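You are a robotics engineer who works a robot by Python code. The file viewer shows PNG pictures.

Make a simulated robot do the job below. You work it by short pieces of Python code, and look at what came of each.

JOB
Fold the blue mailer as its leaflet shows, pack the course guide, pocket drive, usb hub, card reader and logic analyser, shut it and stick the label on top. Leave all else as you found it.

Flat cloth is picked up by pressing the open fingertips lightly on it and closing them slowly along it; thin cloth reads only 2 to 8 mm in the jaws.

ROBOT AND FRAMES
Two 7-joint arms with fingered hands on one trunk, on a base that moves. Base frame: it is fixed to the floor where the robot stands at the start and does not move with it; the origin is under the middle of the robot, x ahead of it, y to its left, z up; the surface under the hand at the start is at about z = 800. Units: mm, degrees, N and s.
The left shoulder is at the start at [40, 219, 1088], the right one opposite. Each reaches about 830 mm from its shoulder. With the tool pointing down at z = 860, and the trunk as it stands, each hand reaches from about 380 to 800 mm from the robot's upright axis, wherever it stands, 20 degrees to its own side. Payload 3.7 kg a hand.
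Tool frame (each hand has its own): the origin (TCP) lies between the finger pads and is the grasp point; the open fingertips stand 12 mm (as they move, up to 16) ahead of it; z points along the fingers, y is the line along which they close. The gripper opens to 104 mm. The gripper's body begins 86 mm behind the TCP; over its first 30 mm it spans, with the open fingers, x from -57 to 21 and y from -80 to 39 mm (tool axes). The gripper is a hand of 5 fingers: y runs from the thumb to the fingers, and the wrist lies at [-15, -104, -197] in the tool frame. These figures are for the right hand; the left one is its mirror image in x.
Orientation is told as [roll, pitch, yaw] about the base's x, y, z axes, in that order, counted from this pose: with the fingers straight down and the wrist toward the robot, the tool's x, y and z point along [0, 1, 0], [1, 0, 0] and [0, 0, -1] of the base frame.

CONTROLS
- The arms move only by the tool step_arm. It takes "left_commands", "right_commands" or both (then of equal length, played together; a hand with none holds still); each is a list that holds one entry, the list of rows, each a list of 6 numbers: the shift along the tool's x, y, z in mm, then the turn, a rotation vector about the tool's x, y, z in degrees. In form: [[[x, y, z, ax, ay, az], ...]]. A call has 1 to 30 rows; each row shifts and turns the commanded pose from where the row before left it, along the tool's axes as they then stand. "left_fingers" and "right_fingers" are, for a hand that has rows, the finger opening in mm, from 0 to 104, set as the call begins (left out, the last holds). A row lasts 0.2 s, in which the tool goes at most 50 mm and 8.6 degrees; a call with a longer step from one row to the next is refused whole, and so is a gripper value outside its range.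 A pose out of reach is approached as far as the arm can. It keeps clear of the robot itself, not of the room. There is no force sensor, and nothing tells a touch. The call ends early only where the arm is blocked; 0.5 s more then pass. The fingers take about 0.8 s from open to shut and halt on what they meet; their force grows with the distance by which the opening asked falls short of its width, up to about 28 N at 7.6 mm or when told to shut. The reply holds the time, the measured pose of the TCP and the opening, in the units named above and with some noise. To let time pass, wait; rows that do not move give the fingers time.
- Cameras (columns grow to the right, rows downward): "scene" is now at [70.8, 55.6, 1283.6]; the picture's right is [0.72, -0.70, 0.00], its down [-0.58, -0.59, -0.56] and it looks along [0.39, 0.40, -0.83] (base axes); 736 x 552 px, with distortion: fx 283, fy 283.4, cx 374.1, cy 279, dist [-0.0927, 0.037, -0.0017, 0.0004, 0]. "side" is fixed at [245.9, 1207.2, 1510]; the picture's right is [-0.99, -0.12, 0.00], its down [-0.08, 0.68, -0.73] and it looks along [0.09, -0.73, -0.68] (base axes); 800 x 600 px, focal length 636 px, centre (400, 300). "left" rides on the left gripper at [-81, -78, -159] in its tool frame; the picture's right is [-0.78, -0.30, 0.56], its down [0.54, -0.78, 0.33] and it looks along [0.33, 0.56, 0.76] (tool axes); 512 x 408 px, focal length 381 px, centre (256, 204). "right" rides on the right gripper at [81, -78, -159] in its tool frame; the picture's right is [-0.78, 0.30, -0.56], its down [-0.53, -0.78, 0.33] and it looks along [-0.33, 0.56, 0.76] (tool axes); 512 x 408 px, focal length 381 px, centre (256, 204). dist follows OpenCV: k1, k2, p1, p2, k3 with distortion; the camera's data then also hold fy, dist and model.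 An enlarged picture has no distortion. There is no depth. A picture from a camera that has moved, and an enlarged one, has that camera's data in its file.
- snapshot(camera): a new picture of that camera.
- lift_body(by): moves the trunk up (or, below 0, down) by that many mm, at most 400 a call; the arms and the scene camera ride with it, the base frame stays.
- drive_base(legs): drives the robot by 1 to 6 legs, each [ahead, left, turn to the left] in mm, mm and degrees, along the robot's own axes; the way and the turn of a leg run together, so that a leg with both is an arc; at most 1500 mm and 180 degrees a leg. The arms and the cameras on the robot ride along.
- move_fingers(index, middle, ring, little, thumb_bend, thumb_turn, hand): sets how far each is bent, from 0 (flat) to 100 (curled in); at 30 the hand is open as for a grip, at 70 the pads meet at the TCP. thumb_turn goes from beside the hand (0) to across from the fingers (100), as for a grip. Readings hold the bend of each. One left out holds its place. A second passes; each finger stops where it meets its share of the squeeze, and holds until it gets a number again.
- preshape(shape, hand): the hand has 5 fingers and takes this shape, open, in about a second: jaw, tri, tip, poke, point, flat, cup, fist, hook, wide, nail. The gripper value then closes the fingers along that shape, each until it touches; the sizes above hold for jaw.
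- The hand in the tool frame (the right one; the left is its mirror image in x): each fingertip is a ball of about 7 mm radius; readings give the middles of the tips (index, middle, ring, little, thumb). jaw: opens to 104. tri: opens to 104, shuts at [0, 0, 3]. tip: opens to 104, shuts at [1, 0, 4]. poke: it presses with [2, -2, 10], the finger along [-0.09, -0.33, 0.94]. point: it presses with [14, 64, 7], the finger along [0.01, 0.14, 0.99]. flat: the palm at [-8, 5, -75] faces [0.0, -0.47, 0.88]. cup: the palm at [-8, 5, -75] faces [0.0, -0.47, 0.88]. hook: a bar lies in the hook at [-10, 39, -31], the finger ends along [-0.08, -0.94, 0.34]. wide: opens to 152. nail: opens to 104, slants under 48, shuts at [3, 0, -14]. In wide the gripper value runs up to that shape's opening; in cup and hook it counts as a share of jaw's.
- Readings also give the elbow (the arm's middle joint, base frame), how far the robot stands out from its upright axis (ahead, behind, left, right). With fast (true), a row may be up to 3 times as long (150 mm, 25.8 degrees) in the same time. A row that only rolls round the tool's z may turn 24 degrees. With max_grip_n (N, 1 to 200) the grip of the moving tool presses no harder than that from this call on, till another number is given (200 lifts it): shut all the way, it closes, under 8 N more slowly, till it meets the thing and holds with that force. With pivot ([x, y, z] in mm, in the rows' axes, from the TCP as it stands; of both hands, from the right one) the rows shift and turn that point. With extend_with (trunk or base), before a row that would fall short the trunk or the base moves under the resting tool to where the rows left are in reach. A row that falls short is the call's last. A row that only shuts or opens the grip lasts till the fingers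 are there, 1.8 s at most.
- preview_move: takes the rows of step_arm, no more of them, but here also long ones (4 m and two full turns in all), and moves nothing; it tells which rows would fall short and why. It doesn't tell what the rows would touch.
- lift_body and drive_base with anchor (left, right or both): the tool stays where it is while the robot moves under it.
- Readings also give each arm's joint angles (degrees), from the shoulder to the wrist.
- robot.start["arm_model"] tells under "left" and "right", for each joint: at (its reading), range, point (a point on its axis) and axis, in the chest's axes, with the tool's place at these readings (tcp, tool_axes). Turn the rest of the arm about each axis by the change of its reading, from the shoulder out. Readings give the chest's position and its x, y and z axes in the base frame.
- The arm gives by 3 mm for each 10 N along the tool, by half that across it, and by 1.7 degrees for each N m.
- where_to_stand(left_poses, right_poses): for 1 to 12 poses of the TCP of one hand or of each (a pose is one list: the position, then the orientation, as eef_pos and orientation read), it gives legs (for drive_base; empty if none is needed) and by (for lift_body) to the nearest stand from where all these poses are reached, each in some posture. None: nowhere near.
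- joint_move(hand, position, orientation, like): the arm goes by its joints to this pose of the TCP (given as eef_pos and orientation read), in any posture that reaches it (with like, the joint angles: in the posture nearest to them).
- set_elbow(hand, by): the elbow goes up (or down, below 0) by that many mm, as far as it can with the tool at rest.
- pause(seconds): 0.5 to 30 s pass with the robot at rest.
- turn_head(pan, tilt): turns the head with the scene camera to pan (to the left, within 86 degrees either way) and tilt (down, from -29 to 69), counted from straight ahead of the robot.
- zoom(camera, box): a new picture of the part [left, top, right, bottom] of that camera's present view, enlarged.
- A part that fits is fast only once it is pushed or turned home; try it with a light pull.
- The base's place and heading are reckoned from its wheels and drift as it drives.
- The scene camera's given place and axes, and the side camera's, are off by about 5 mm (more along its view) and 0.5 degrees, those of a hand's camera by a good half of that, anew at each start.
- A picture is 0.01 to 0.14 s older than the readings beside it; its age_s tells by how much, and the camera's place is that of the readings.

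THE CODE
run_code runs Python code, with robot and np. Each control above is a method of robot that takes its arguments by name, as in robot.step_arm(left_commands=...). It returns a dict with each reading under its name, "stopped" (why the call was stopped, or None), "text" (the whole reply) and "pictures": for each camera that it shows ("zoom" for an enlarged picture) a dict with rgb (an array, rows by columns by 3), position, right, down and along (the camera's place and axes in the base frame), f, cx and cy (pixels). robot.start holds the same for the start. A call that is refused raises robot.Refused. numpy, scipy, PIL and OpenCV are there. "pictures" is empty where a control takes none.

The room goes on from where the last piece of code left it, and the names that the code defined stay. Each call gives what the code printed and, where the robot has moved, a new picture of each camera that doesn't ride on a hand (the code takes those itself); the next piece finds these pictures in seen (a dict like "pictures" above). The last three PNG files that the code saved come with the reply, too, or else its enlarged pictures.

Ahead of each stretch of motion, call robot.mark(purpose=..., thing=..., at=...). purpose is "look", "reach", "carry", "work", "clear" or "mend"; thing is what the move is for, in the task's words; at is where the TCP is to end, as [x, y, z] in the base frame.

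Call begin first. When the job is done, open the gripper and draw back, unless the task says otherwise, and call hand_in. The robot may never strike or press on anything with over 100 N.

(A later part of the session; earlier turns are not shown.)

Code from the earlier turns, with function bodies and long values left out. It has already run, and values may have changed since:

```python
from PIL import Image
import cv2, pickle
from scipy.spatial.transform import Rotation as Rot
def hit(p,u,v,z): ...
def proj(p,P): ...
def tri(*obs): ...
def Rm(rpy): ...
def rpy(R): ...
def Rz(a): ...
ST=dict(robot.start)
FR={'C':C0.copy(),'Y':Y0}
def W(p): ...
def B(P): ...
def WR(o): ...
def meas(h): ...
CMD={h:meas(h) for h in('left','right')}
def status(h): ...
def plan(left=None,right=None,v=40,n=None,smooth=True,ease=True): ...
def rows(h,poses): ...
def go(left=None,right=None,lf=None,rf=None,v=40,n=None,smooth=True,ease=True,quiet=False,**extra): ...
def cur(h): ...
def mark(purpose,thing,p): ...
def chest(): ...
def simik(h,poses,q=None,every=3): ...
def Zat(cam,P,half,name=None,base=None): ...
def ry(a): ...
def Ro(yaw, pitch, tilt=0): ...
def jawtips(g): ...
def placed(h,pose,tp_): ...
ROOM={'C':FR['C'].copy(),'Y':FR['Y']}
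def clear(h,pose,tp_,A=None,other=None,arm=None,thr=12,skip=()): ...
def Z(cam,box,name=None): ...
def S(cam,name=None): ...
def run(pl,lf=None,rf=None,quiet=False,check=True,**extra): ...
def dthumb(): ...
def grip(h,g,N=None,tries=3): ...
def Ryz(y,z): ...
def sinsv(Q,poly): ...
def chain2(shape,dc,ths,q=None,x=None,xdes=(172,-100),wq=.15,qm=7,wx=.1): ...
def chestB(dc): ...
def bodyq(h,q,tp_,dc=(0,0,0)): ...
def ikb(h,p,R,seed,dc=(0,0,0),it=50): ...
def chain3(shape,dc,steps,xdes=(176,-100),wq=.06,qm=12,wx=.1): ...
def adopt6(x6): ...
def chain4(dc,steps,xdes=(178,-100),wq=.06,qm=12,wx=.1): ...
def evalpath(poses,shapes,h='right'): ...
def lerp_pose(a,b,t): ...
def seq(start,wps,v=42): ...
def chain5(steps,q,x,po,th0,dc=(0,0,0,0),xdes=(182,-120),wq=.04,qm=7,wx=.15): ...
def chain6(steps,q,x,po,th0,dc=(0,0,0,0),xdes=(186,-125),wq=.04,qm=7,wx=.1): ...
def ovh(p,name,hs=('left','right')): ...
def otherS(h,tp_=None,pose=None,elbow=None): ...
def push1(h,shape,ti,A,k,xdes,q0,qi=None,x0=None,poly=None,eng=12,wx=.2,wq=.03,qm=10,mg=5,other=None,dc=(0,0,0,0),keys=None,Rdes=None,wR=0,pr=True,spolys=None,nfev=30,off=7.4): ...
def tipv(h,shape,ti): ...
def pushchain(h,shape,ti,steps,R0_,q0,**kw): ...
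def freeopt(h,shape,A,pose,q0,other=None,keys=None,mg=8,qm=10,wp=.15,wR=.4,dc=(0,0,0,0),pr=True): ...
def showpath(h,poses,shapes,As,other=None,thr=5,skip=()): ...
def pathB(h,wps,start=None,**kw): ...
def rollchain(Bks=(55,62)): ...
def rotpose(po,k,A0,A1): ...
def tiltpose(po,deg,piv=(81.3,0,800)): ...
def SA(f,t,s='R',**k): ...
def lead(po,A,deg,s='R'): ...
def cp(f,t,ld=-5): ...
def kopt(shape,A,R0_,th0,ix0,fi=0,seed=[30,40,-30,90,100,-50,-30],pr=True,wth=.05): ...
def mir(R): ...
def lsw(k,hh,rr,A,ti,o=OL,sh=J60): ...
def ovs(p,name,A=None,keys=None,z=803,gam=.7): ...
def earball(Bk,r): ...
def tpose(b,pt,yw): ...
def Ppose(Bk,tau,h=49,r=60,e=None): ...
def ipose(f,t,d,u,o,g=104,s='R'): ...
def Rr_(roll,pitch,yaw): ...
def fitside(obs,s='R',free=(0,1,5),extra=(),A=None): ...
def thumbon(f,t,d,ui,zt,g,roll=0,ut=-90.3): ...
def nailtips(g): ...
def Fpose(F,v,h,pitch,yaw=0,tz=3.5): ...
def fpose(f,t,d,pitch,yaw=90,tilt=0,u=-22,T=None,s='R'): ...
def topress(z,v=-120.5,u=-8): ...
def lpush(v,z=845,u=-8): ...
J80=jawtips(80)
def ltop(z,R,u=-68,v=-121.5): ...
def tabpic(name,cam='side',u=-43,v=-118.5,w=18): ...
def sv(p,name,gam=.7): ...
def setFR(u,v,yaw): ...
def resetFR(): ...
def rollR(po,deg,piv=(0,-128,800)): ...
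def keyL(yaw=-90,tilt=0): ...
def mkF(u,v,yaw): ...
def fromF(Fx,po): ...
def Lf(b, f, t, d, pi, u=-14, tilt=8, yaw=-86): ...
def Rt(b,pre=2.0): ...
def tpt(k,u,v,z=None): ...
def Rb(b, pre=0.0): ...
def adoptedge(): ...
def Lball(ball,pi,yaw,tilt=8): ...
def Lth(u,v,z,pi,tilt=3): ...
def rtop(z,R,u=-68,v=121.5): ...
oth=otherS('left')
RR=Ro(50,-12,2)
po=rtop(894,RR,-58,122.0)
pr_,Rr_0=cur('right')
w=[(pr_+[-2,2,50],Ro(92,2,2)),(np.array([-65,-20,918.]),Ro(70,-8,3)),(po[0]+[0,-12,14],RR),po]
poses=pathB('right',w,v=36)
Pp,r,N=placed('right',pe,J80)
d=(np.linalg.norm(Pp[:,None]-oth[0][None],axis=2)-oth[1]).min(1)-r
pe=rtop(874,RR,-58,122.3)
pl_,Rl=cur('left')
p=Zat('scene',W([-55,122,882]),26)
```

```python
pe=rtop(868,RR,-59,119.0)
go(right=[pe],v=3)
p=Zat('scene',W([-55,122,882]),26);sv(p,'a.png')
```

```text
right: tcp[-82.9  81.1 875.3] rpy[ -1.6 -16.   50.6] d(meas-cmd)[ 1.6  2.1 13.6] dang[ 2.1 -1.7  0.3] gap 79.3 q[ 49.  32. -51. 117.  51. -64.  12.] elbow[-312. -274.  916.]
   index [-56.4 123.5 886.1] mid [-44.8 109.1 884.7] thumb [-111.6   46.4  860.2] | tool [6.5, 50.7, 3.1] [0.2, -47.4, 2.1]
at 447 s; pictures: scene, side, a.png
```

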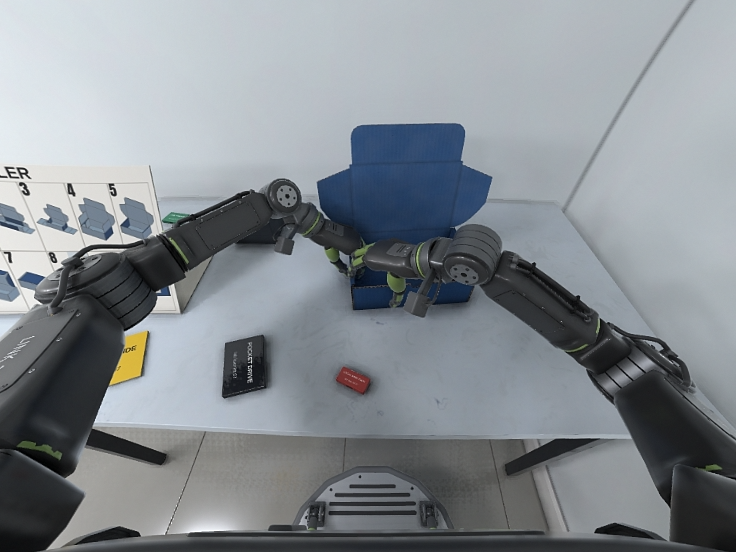

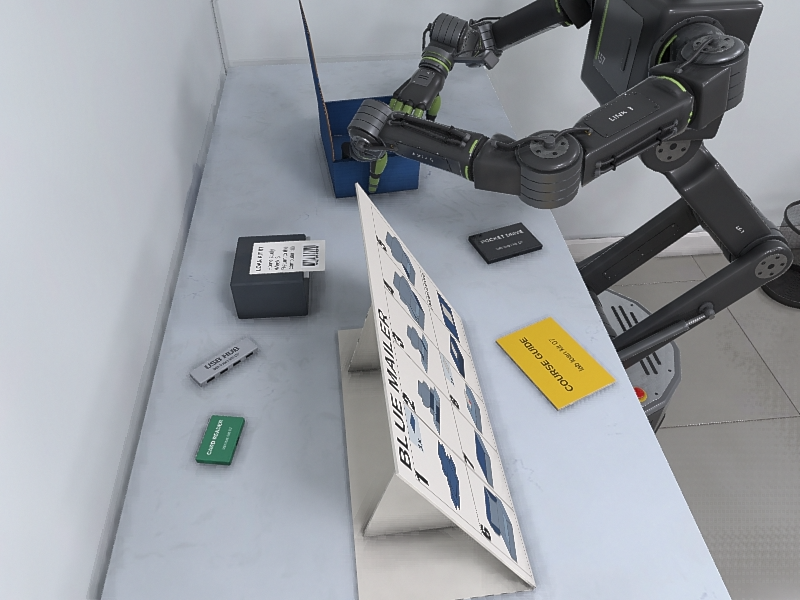

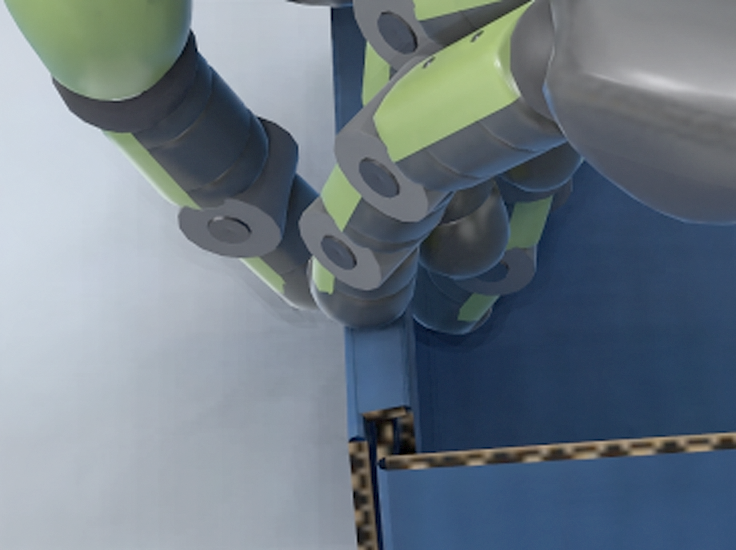

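```python
go(right=[rtop(889.5,RR,-59,119.0)],v=10)
p=Zat('scene',W([-55,122,882]),26);sv(p,'a.png')
```

```text
right: tcp[-84.7  78.2 884.5] rpy[ -1.5 -13.8  50.2] d(meas-cmd)[-0.2 -0.8  1.3] dang[ 0.4 -0.3 -0.1] gap 75.6 q[ 52.  32. -51. 117.  53. -68.  13.] elbow[-305. -274.  926.]
   index [-64.5 111.1 888.2] mid [-46.2 106.2 892.1] thumb [-114.    43.3  871.1] | tool [5.7, 38.0, 5.4] [0.2, -47.4, 2.1]
at 448 s; pictures: scene, side, a.png
```

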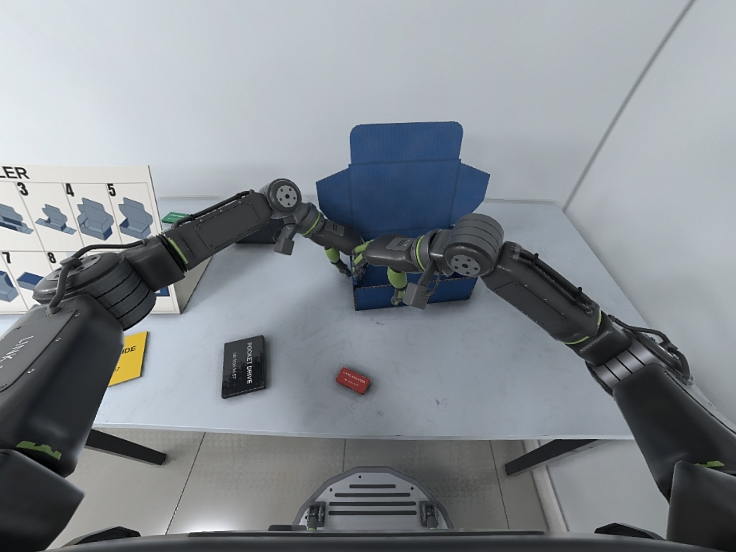

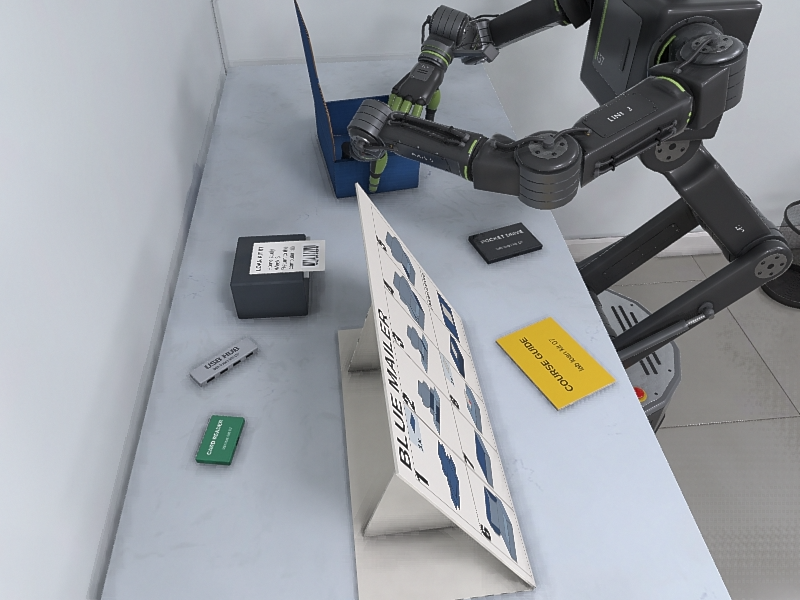

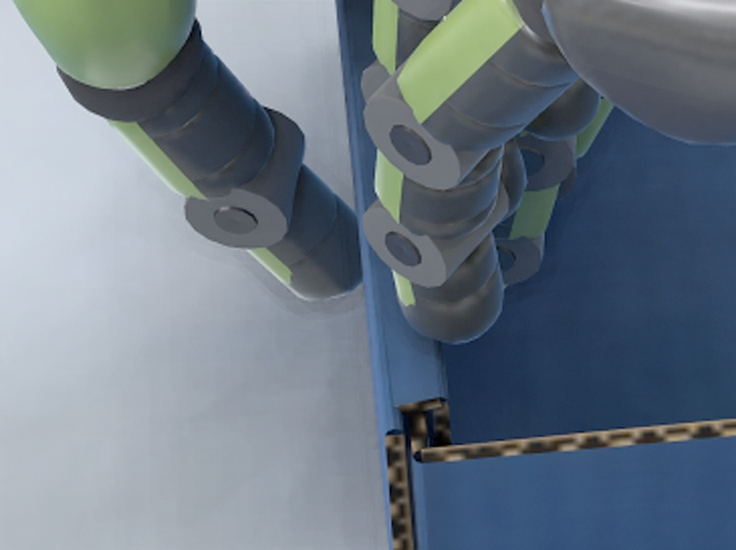

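```python
mark('clear','left inner wall',cur('left')[0])
grip('left',50,200)
status('left');status('right')
p=Zat('scene',W([-55,122,882]),26);sv(p,'a.png')
p=S('right');sv(p,'c.png',.6)
```

```text
left gap 50.5 t 449.4 [[-5.7, 32.0, 3.9], [11.4, 32.0, 3.6], [26.9, 33.4, -0.1], [42.4, 34.7, -12.1], [-0.6, -31.7, 2.8]]
left: tcp[ 12.9 134.3 820.4] rpy[  2.1  -3.  -91.3] d(meas-cmd)[-1.6  1.2 -0.1] dang[-0.  -0.1 -0.2] gap 50.5 q[ 76.  27. -79.  69. 107. -62. -55.] elbow[-202.  443. 1023.]
   index [  6.7 102.3 818. ] mid [ 23.7 101.9 818.9] thumb [ 13.2 165.8 815.9] | tool [-5.7, 32.0, 3.9] [-0.6, -31.7, 2.8]
right: tcp[-83.5  77.9 882.9] rpy[ -1.5 -13.4  50.3] d(meas-cmd)[ 1.  -1.  -0.3] dang[ 0.1 -0.  -0. ] gap 78.3 q[ 52.  32. -51. 117.  53. -68.  13.] elbow[-305. -274.  926.]
   index [-58.1 117.9 889.8] mid [-45.  106.  890.2] thumb [-112.8   42.9  869.9] | tool [6.1, 47.3, 4.0] [0.2, -47.4, 2.1]
at 449 s; pictures: scene, side, a.png, c.png
```

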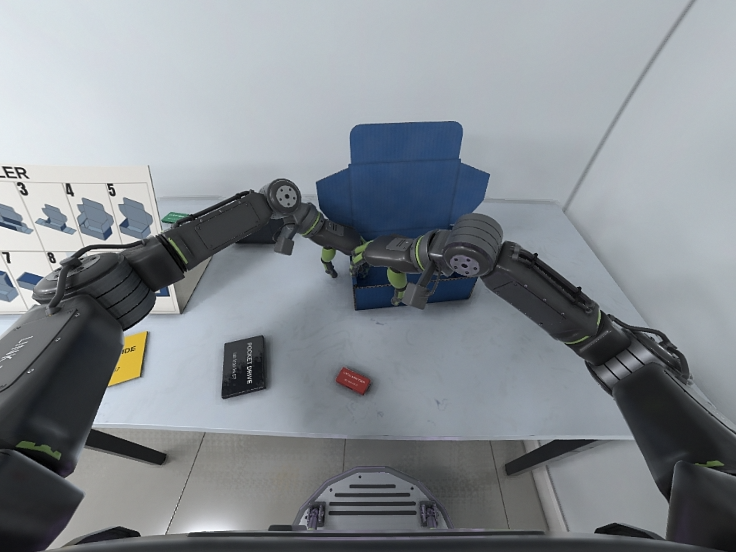

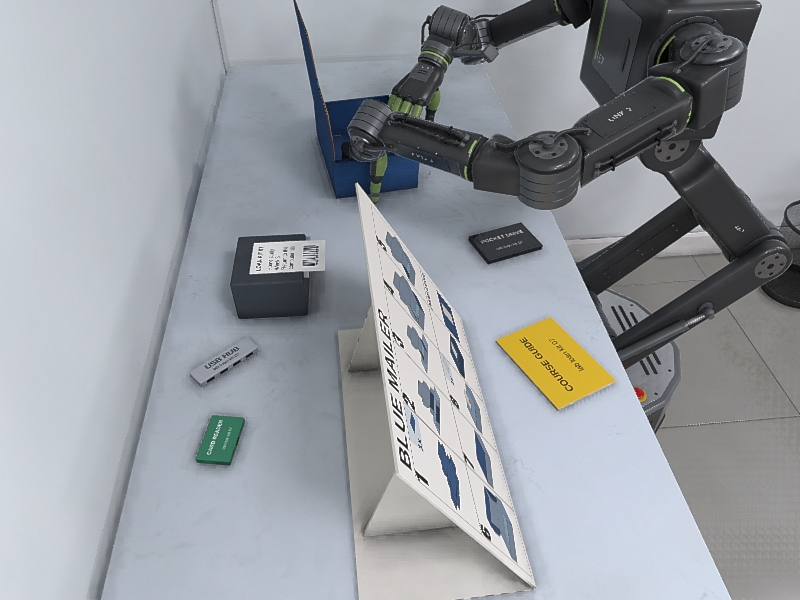

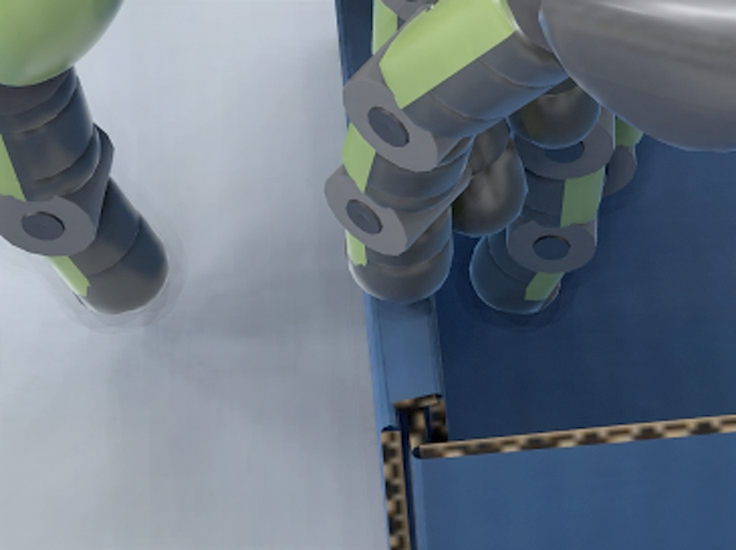

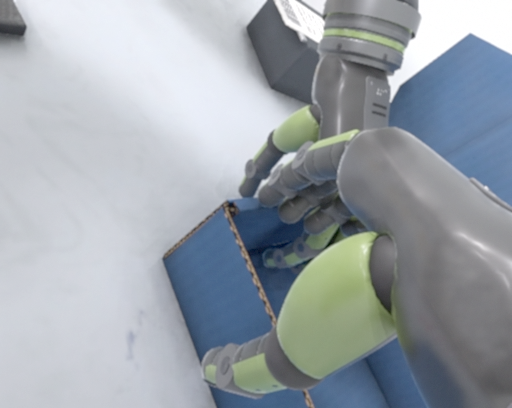

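```python
RR2=Ro(50,-8,1)
pe=rtop(875,RR2,-59,116.0)
mark('work','left inner wall top (tabs into slots)',pe[0])
go(right=[rtop(887,RR2,-59,116.3),pe],v=5)
p=Zat('scene',W([-55,122,882]),26);sv(p,'a.png')
```

```text
right: tcp[-84.2  74.6 881.5] rpy[ -0.7 -10.8  50.2] d(meas-cmd)[ 0.7 -1.2  9.1] dang[ 1.7 -1.3  0.1] gap 79.7 q[ 53.  31. -51. 115.  55. -71.  13.] elbow[-299. -271.  932.]
   index [-57.6 115.3 886.8] mid [-45.5 102.8 886.5] thumb [-113.9   39.2  870.6] | tool [5.7, 48.4, 3.8] [0.2, -47.4, 2.1]
at 452 s; pictures: scene, side, a.png
```

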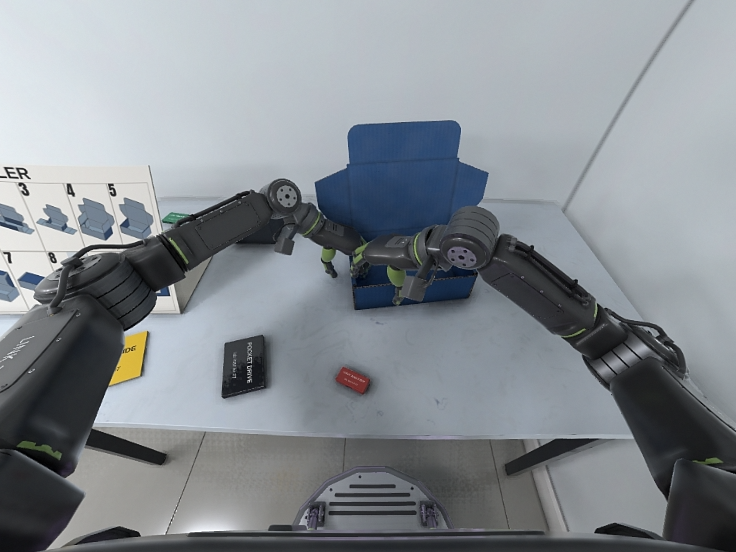

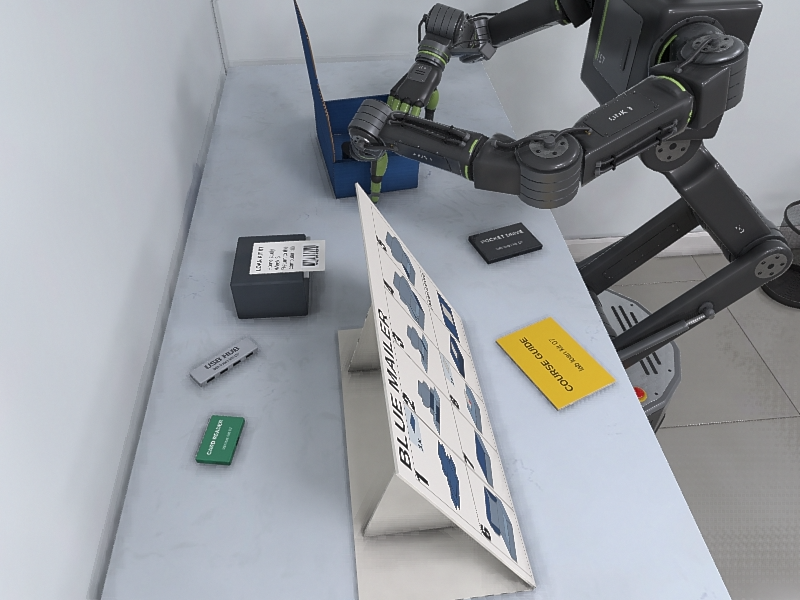

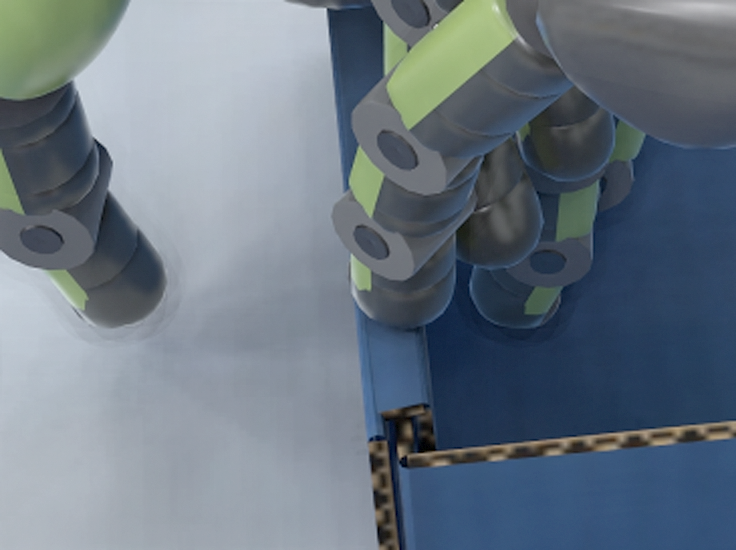

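```python
g1=Z('side',[485,305,630,415]);sv(g1,'a.png',1)
d1=Z('side',[460,210,550,277]);sv(d1,'b.png',.7)
h1=Z('side',[150,325,310,475]);sv(h1,'c.png',1)
print({k:v for k,v in ST.items() if not k.startswith('left') and not k.startswith('right') and k!='text'})
```

```text
{'stopped': None, 'time_s': 451.9, 'trunk travel left (down, up)': [-327.0, 144.0], 'robot x, y, heading': [-97.4, -15.9, 14.0], 'stands out': [615.0, 386.0, 418.0, 443.0], 'chest position': [-98.6, -19.2, 1088.1], 'chest axes': [[0.9705, 0.2412, -0.0007], [-0.2412, 0.9705, 0.0005], [0.0008, -0.0003, 1.0]], 'head pan, tilt': [0.0, 47.9]}
at 452 s; pictures: a.png, b.png, c.png
```

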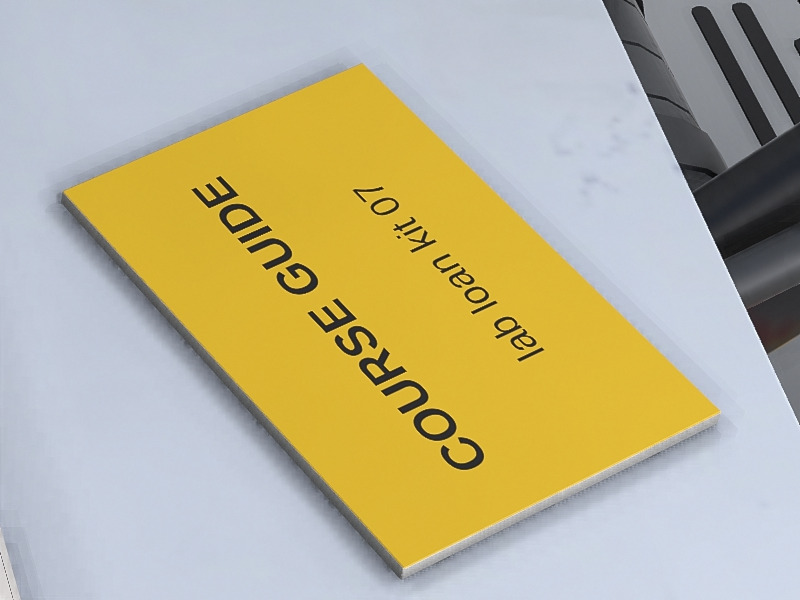

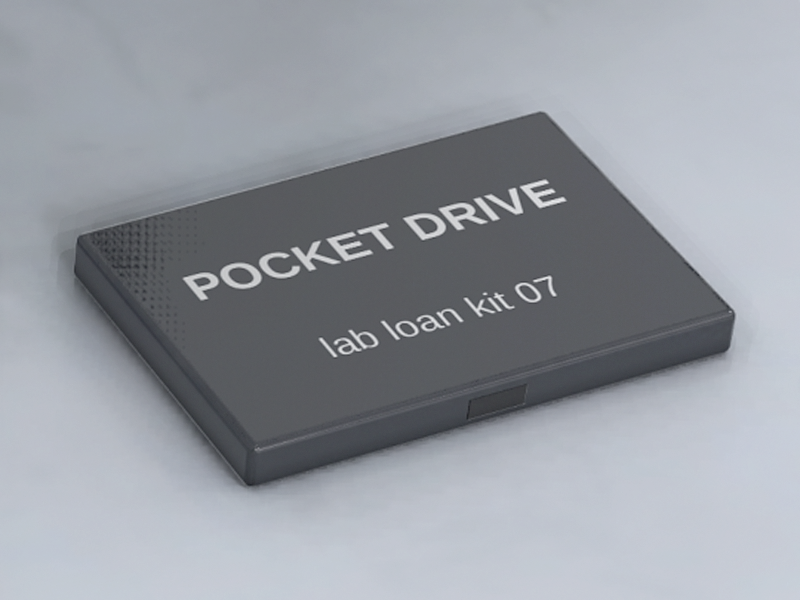

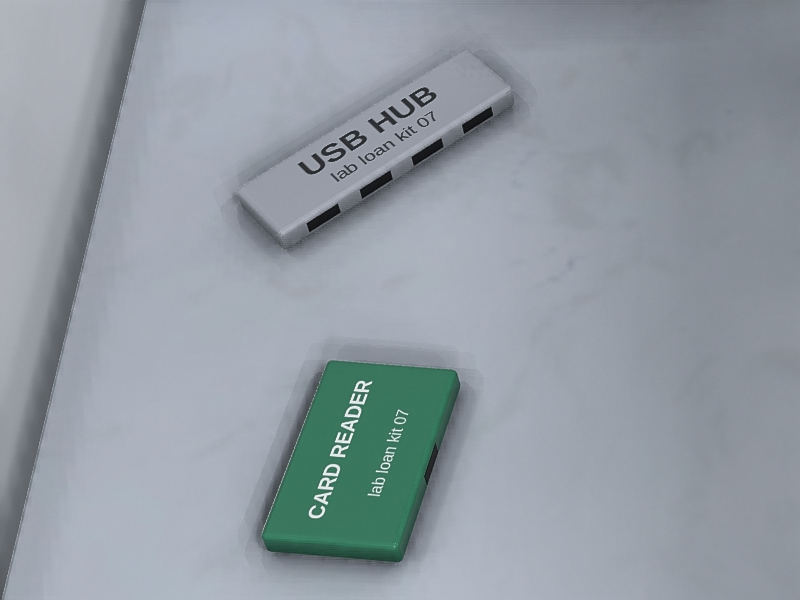

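```python
def baseToRoom(X): return (np.atleast_2d(X)-ROOM['C'])@Rz(ROOM['Y'])
def height(p,top,bot):
    b=hit(p,*bot,800);zs=np.linspace(800,840,401);e=[np.linalg.norm(proj(p,[b[0],b[1],z])[0]-top) for z in zs];return zs[np.argmin(e)]-800
def rect(p,cs,z,name):
    X=np.array([hit(p,*c,z) for c in cs]);Q=baseToRoom(X);e=[np.linalg.norm(Q[(i+1)%4]-Q[i]) for i in range(4)]
    a=[np.degrees(np.arctan2(*(Q[(i+1)%4]-Q[i])[[1,0]])) for i in range(4)]
    print(name,'room centre',Q.mean(0),'edges',np.round(e,1),'dirs',np.round(a,1));return X
IT={}
for nm,p,cs,tb in [('guide',g1,[(62,193),(361,63),(720,412),(402,568)],((402,568),(402,579))),('drive',d1,[(76,236),(543,110),(737,311),(250,447)],((250,447),(248,487))),('hub',h1,[(233,194),(467,48),(515,88),(283,238)],((283,237),(286,250))),('reader',h1,[(328,360),(461,370),(403,549),(262,537)],((403,548),(401,563)))]:
    hh=height(p,*tb);print(nm,'h',hh);IT[nm]=rect(p,cs,800+hh,nm)
d2=Z('scene',[195,325,295,400]);sv(d2,'a.png',.7)
a2=Z('scene',[322,358,382,403]);sv(a2,'b.png',.8)
g2=Z('scene',[60,320,180,410]);sv(g2,'c.png',1)
```

```text
guide h 4.0
guide room centre [-208.1  518.1  804. ] edges [105.1 147.8 104.8 146.8] dirs [-156.7  112.9   22.8  -67. ]
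drive h 9.799999999999955
drive room centre [-198.3  238.6  809.8] edges [108.9  73.3 109.5  72.5] dirs [-162.7  107.6   16.9  -72.9]
hub h 6.899999999999977
hub room centre [271.8 471.7 806.9] edges [101.1  29.7 100.2  30.2] dirs [-140.5  130.4   39.8  -47.8]
reader h 7.2999999999999545
reader room centre [262.8 608.8 807.3] edges [45.7 69.3 45.7 69.1] dirs [ 169.    79.1  -11.4 -100.9]
at 452 s; pictures: a.png, b.png, c.png
```

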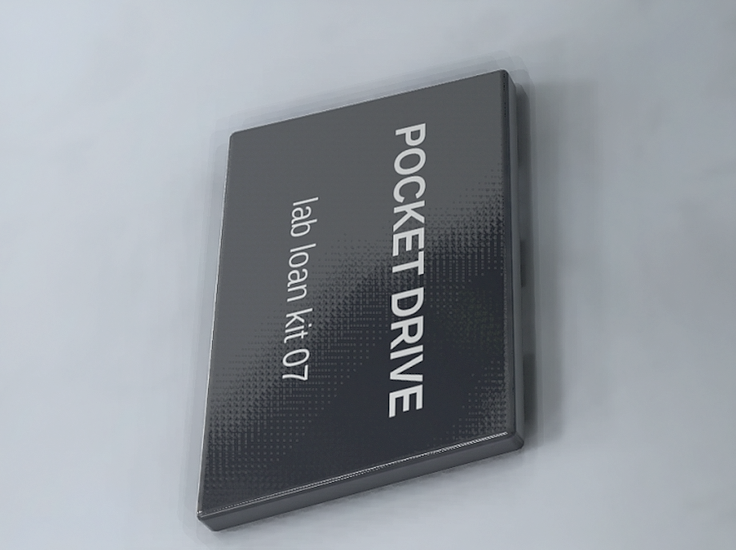

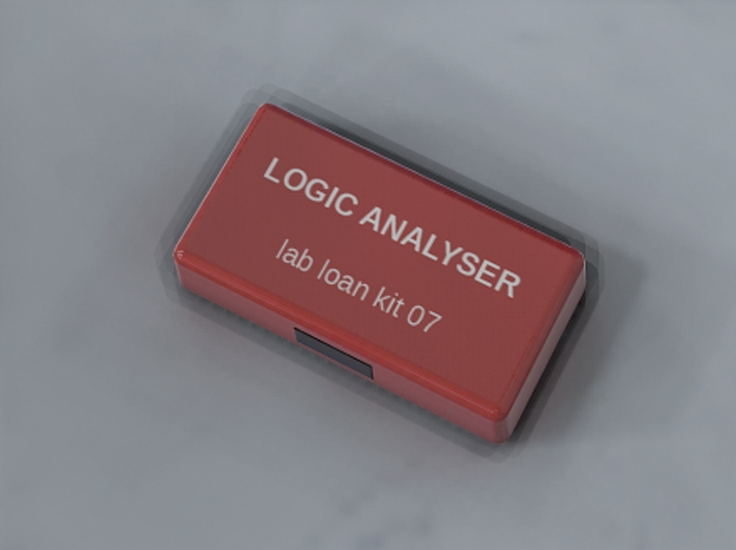

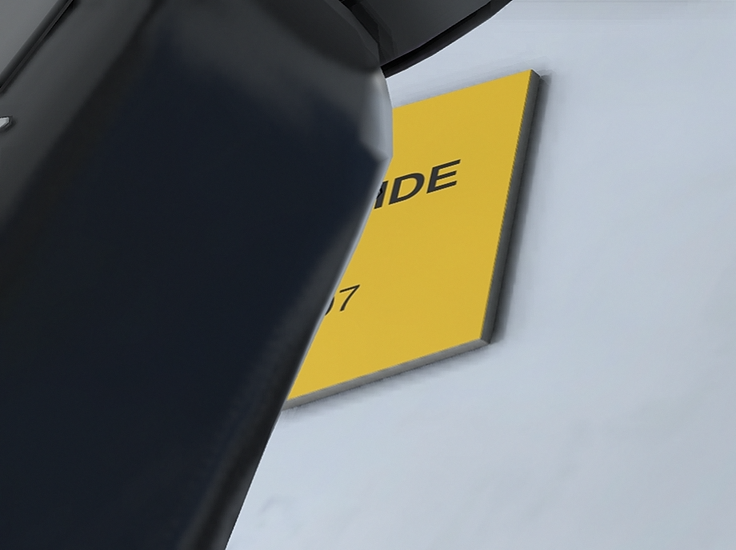

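```python
for nm,p,cs,tb in [('drive2',d2,[(506,68),(512,432),(198,513),(230,132)],((198,514),(211,530))),('analyser',a2,[(263,102),(588,253),(501,418),(172,256)],((501,417),(501,444)))]:
    hh=height(p,*tb);print(nm,'h',hh);IT[nm]=rect(p,cs,800+hh,nm)
print('guide h',height(g2,(531,69),(541,76)),height(g2,(481,339),(490,344)))
for a,b in [((g1,62,193),(g2,531,69)),((g1,361,63),(g2,481,339)),((d1,76,236),(d2,506,68)),((d1,543,110),(d2,512,432)),((d1,737,311),(d2,198,513)),((d1,250,447),(d2,230,132))]:
    X,r=tri(a,b);print(baseToRoom(X),r)
print(baseToRoom(IT['guide']));print(baseToRoom(IT['drive']))
```

```text
drive2 h 9.100000000000023
drive2 room centre [-197.3  242.1  809.1] edges [108.8  73.8 108.1  74.5] dirs [-163.   106.5   17.4  -73. ]
analyser h 10.399999999999977
analyser room centre [-221.9   36.1  810.4] edges [55.5 27.2 55.  26.9] dirs [-114.3  154.1   65.4  -24.8]
guide h 5.2000000000000455 4.2000000000000455
[[-131.7  473.3  805.7]] [1.1, 1.1]
[[-228.2  431.5  805.5]] [1.3, 1.3]
[[-135.3  221.6  810.9]] [0.3, 0.3]
[[-239.1  189.8  811.2]] [0.4, 0.4]
[[-260.5  260.   811.8]] [0.0, 0.0]
[[-156.9  292.   811.6]] [0.9, 0.9]
[[-131.2  471.1  804. ]
 [-227.7  429.5  804. ]
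 [-285.2  565.6  804. ]
 [-188.6  606.2  804. ]]
[[-135.4  219.9  809.8]
 [-239.4  187.6  809.8]
 [-261.5  257.5  809.8]
 [-156.8  289.3  809.8]]
at 452 s; pictures: none, as the robot has not moved
```

```python
t1=Z('side',[520,0,800,210]);im=(255*(np.asarray(t1['rgb'])/255.)**.6).astype(np.uint8).copy()
t2=Z('side',[520,120,800,440]);im2=(255*(np.asarray(t2['rgb'])/255.)**.6).astype(np.uint8).copy()
c,Rc=chest()
def drawgrid(im,p,y,col):
    for x in range(-400,401,100):
        a=proj(p,[np.r_[(c+Rc@[x,y,0])[:2],z] for z in (600,1200)]);cv2.line(im,tuple(a[0].astype(int)),tuple(a[1].astype(int)),col,2 if x==0 else 1)
    for z in range(600,1201,100):
        a=proj(p,[np.r_[(c+Rc@[x,y,0])[:2],z] for x in (-400,400)]);cv2.line(im,tuple(a[0].astype(int)),tuple(a[1].astype(int)),col,2 if z==800 else 1)
drawgrid(im,t1,140,(255,60,0));drawgrid(im2,t2,70,(255,60,0))
Image.fromarray(im).save('a.png');Image.fromarray(im2).save('b.png')
print(robot.start.get('stands out'))
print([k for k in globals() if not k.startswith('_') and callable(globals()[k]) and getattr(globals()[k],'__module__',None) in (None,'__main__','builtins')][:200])
```

```text
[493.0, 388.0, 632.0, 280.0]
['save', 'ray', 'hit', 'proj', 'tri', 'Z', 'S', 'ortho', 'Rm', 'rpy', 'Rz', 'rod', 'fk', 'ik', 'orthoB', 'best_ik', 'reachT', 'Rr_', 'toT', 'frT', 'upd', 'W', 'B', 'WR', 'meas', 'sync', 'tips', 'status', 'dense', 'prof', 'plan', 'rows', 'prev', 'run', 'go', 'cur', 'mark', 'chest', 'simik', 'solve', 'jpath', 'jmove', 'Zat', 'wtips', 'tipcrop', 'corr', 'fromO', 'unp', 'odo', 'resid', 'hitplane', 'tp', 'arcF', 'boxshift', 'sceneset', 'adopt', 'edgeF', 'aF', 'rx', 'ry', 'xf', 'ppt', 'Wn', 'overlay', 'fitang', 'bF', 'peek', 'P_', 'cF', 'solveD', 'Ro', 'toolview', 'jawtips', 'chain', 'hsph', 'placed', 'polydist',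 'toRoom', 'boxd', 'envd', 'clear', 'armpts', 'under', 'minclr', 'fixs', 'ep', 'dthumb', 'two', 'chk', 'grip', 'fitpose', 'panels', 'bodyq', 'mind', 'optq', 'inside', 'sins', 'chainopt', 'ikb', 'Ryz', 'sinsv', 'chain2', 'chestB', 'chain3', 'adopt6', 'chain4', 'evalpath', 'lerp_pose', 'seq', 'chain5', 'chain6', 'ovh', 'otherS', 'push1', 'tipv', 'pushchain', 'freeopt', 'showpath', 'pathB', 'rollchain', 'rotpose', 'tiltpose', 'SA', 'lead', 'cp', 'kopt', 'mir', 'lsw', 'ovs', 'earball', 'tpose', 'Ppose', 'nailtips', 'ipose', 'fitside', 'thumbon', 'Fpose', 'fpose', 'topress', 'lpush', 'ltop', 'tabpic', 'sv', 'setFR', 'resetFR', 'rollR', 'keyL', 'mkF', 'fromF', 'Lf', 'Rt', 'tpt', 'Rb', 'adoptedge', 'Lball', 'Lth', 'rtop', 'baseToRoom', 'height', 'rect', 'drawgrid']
at 452 s; pictures: a.png, b.png
```

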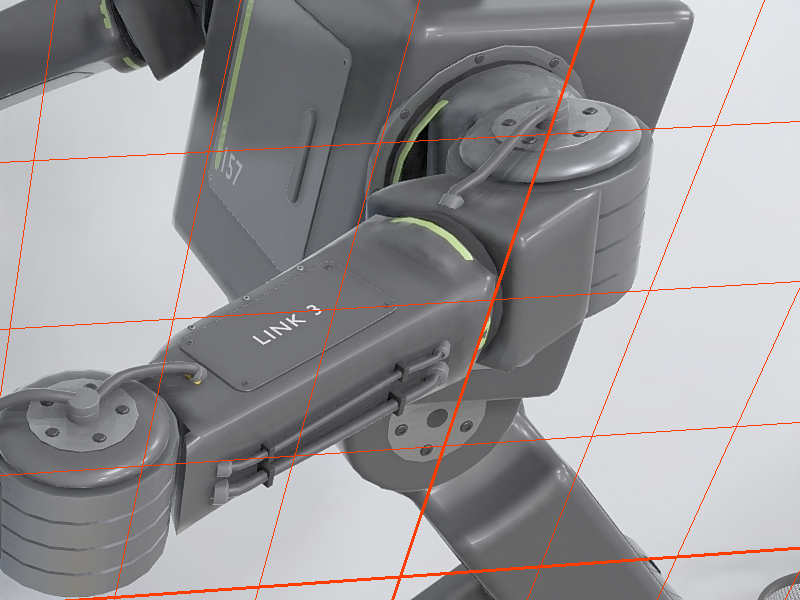

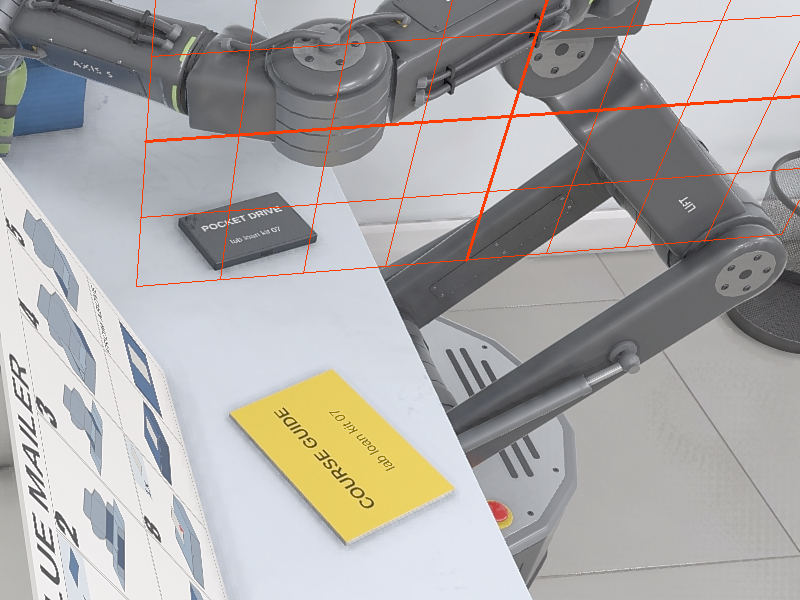

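```python
def RP(p,yaw,pitch=0,tilt=0): return fromF(ROOM,(np.array(p,float),Rz(yaw)@ry(0)@Rm([0,pitch,0])@Rot.from_euler('y',tilt,degrees=True).as_matrix()))
def rm(h):
    p,R=meas(h);return baseToRoom(p)[0],rpy(Rz(-ROOM['Y'])@R)
print(rm('left'),rm('right'))
pl_,Rl=cur('left');pr_,Rr_0=cur('right')
wl=[(pl_+[-2,0,85],Rl),RP([-110,200,940],-50),RP([-205,420,905],0),RP([-208,519,862],23)]
wr=[(pr_+[-8,-8,45],Rr_0),RP([-150,-140,950],35),RP([-190,-230,950],25)]
pl=plan(left=wl,right=wr,v=45)
# let the right lead
n=len(pl['left']);prr=plan(right=wr,n=n-7)['right'];prr=prr+[prr[-1]]*7
pll=[CMD['left']]+plan(left=wl,n=n-1)['left']
pl={'left':pll,'right':prr};print(n)
J50=jawtips(50)
toB=lambda ps:[(B(p),Rz(-FR['Y'])@R) for p,R in ps]
for i,(a,b) in enumerate(zip(toB(pll),toB(prr))):
    c=clear('left',a,J50,other=('right',b,J80),thr=12)
    if c: print(i,np.round(a[0]),c)
q=simik('left',pll);q2=simik('right',prr,every=6)
print(robot.preview_move(**{h+'_commands':[rows(h,ps)] for h,ps in pl.items()})['text'][:300])
```

```text
(array([ 27.7,  63.1, 820. ]), array([  2.1,  -3. , -86.6])) (array([-64. ,  -4.4, 881.5]), array([ -0.7, -10.8,  54.9]))
18
0 [ 14. 133. 820.] {'sL:little': 6, 'iL:little': 6, 'sL:index': 7, 'iL:index': 7, 'table:thumbtip': 8, 'floor:middletip': 8, 'floor:indextip': 8, 'sL:palm': 9, 'sL:ring': 10, 'iL:littletip': 10, 'iL:palm': 10, 'iL:ring': 10, 'table:middletip': 11, 'table:indextip': 11, 'oL:little': 11, 'sL:middle': 11, 'iL:middletip': 11, 'iL:middle': 11, 'iL:indextip': 11, 'eBL:little': 12, 'oL:palm': 12}
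1 [ 14. 133. 839.] {'iL:littletip': 10, 'iL:middletip': 11, 'iL:indextip': 11}
2 [ 14. 133. 877.] {'iL:indextip': 11, 'iL:middletip': 12}
0 tcp [ 14. 133. 820.] err 0 m 49 [ 72.  26. -73.  68. 102. -65. -55.] elb [-203.  433. 1006.] wr [  25.  248. 1012.]
3 tcp [ 10. 136. 911.] err 0 m 41 [ 77.  27. -64.  74.  99. -74. -43.] elb [-199.  439. 1033.] wr [  15.  250. 1103.]
6 tcp [-75. 229. 937.] err 0 m 35 [ 76.  53. -64. 109.  92. -69.  -8.] elb [-276.  558. 1050.] wr [-107.  333. 1132.]
9 tcp [-143.  341.  937.] err 0 m 15 [ 72.  81. -61. 129.  89. -64.  11.] elb [-407.  634. 1080.] wr [-212.  421. 1134.]
12 tcp [-183.  460.  917.] err 0 m 10 [ 65. 108. -64. 134.  84. -51.  21.] elb [-539.  639. 1132.] wr [-280.  503. 1114.]
15 tcp [-189.  572.  881.] err 0 m 18 [ 61. 115. -73. 126.  71. -43.  38.] elb [-572.  628. 1153.] wr [-295.  569. 1078.]
17 tcp [-185.  608.  862.] err 0 m 22 [ 58. 114. -75. 122.  66. -41.  47.] elb [-563.  630. 1154.] wr [-289.  590. 1059.]
0 tcp [-86.  75. 886.] err 0 m 30 [ 58.  31. -56. 114.  57. -71.  16.] elb [-285. -274.  949.] wr [-162.  -35. 1065.]
6 tcp [-181.  -53.  950.] err 0 m 7 [ 84.  60. -69. 137.  75. -76.  44.] elb [-362. -386. 1077.] wr [-263. -119. 1147.]
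12 tcp [-228. -140.  950.] err 16 m 1 [ 82.  84. -65. 143.  81. -72.  40.] elb [-486. -426. 1089.] wr [-312. -197. 1150.]
17 tcp [-228. -140.  950.] err 16 m 1 [ 80.  84. -63. 143.  81. -72.  40.] elb [-486. -426. 1087.] wr [-312. -197. 1150.]
right hand would fall short: row 10 (row 10: joint 4 at its end (1 is at the shoulder); short by 11.0 mm and 1.0 degrees; the last pose is in reach with the trunk moved by -50.0 mm; with extend_with the robot looks for a place from which the rows are in reach)
left fingertips at the last pose, as no
at 452 s; pictures: scene, side
```

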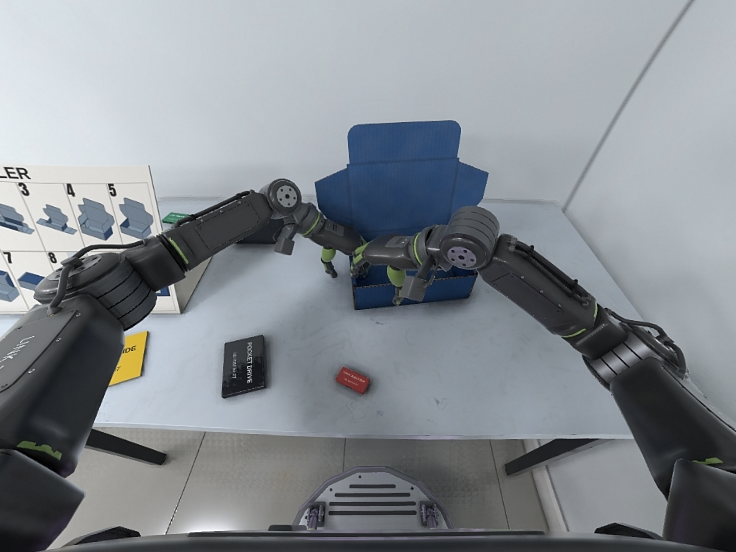

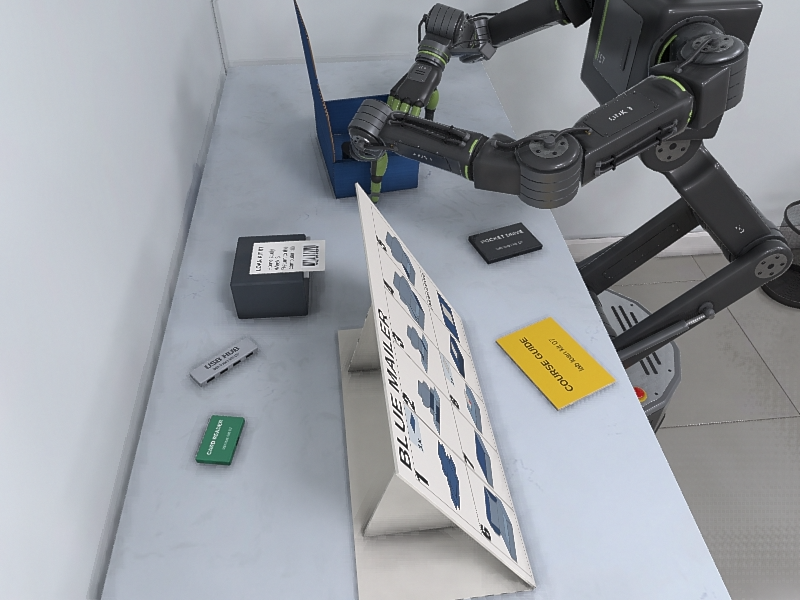

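```python
wl=[(pl_+[-2,0,85],Rl),RP([-80,200,930],-50),RP([-175,420,900],0),RP([-208,519,862],23)]
wr=[(pr_+[-6,-10,42],Rr_0),RP([-85,-140,932],38),RP([-100,-240,930],20)]
n=17;prr=plan(right=wr,n=9)['right'];prr=prr+[prr[-1]]*(n-9)
pll=[CMD['left']]+plan(left=wl,n=n-1)['left']
for i,(a,b) in enumerate(zip(toB(pll),toB(prr))):
    c=clear('left',a,J50,other=('right',b,J80),thr=20,skip=['sL','iL','oL','eBL','eFL','floor','table']);c2=clear('right',b,J80,thr=8)
    if c or c2: print(i,np.round(a[0]),c,c2)
print(max(np.linalg.norm(r[:3]) for r in rows('left',pll)),max(np.linalg.norm(r[3:]) for r in rows('left',pll)),max(np.linalg.norm(r[:3]) for r in rows('right',prr)))
mark('reach','course guide',wl[-1][0])
run({'left':pll,'right':prr})
print(rm('left'),rm('right'))
```

```text
0 [ 14. 133. 820.] {'lid:palm': 13, 'wL:palm': 13, 'lid:little': 14, 'Bk:little': 15, 'wL:little': 15, 'Bk:littletip': 18} {'sL:indextip': 4, 'iL:indextip': 4, 'eFL:indextip': 7, 'oL:indextip': 8}
1 [ 14. 133. 840.] {'lid:little': 15, 'lid:palm': 15, 'wL:palm': 15, 'Bk:little': 16, 'wL:little': 16, 'Bk:littletip': 18} {}
2 [ 14. 133. 879.] {'lid:little': 18, 'lid:palm': 18, 'wL:palm': 18, 'lid:littletip': 19, 'wL:little': 19} {}
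49.12679619590417 8.933509292435376 38.72550920566294
Traceback (most recent call last):
  File "code272", line 10, in <module>
    run({'left':pll,'right':prr})
    ~~~^^^^^^^^^^^^^^^^^^^^^^^^^^
  File "code56", line 11, in run
    r=upd(robot.step_arm(**kw,**extra))
          ~~~~~~~~~~~~~~^^^^^^^^^^^^^^
Refused: row 5 steps farther than a row can; nothing moved
at 452 s; pictures: scene, side
```

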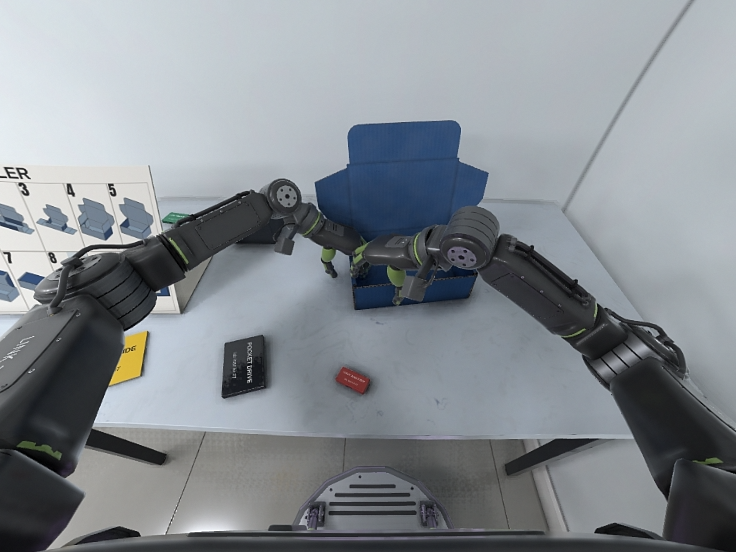

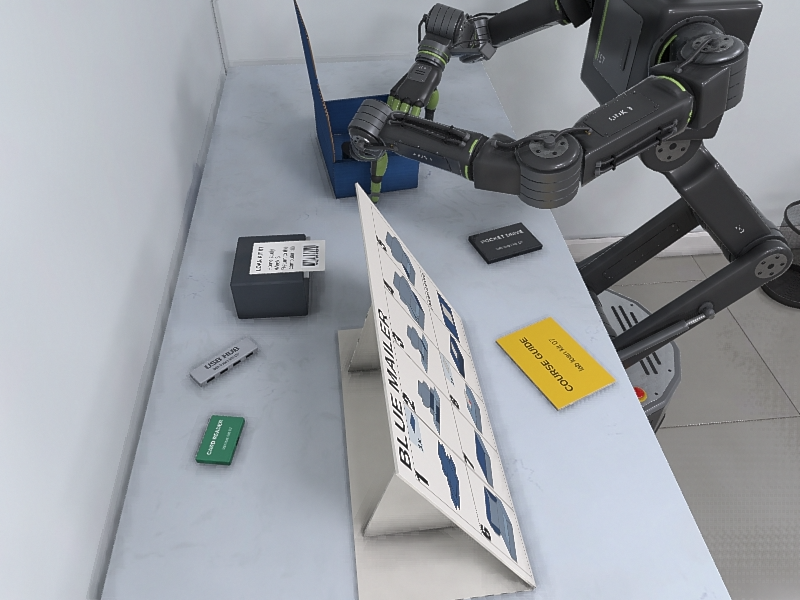

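```python
n=19;prr=plan(right=wr,n=9)['right'];prr=prr+[prr[-1]]*(n-9)
pll=[CMD['left']]+plan(left=wl,n=n-1)['left']
mark('reach','course guide',wl[-1][0])
run({'left':pll,'right':prr})
print(rm('left'),rm('right'))
p1=Z('scene',[335,225,495,330]);sv(p1,'a.png',.6)
p5=Z('side',[315,85,445,205]);sv(p5,'b.png')
p3=S('left');sv(p3,'c.png',.8)
```

```text
left: tcp[-182.2  611.6  861.8] rpy[ 0.  -0.1 18. ] d(meas-cmd)[ 2.5  3.6 -0.2] dang[ 0.  -0.1 -0.3] gap 50.3 q[ 84. 112. -92. 122.  64. -52.  41.] elbow[-576.  638. 1101.]
   index [-150.   616.1  858. ] mid [-155.3  632.4  858.3] thumb [-213.4  601.7  858.9] | tool [-5.7, 32.0, 3.9] [0.2, -32.8, 2.8]
right: tcp[-138.4 -157.   931.5] rpy[-0.3 -0.3 15. ] d(meas-cmd)[0.9 0.3 1.5] dang[-0.2 -0.4 -0.3] gap 78.2 q[ 49.  66. -34. 129.  67. -82.  34.] elbow[-421. -398. 1015.]
   index [ -94.7 -139.4  926.9] mid [ -90.4 -156.1  927.9] thumb [-184.2 -169.   929.2] | tool [5.7, 46.7, 4.8] [0.2, -47.4, 2.1]
(array([-205.8,  522.8,  861.8]), array([-0. , -0.1, 22.7])) (array([ -99.1, -239.7,  931.5]), array([-0.3, -0.3, 19.7]))
at 457 s; pictures: scene, side, a.png, b.png, c.png
```

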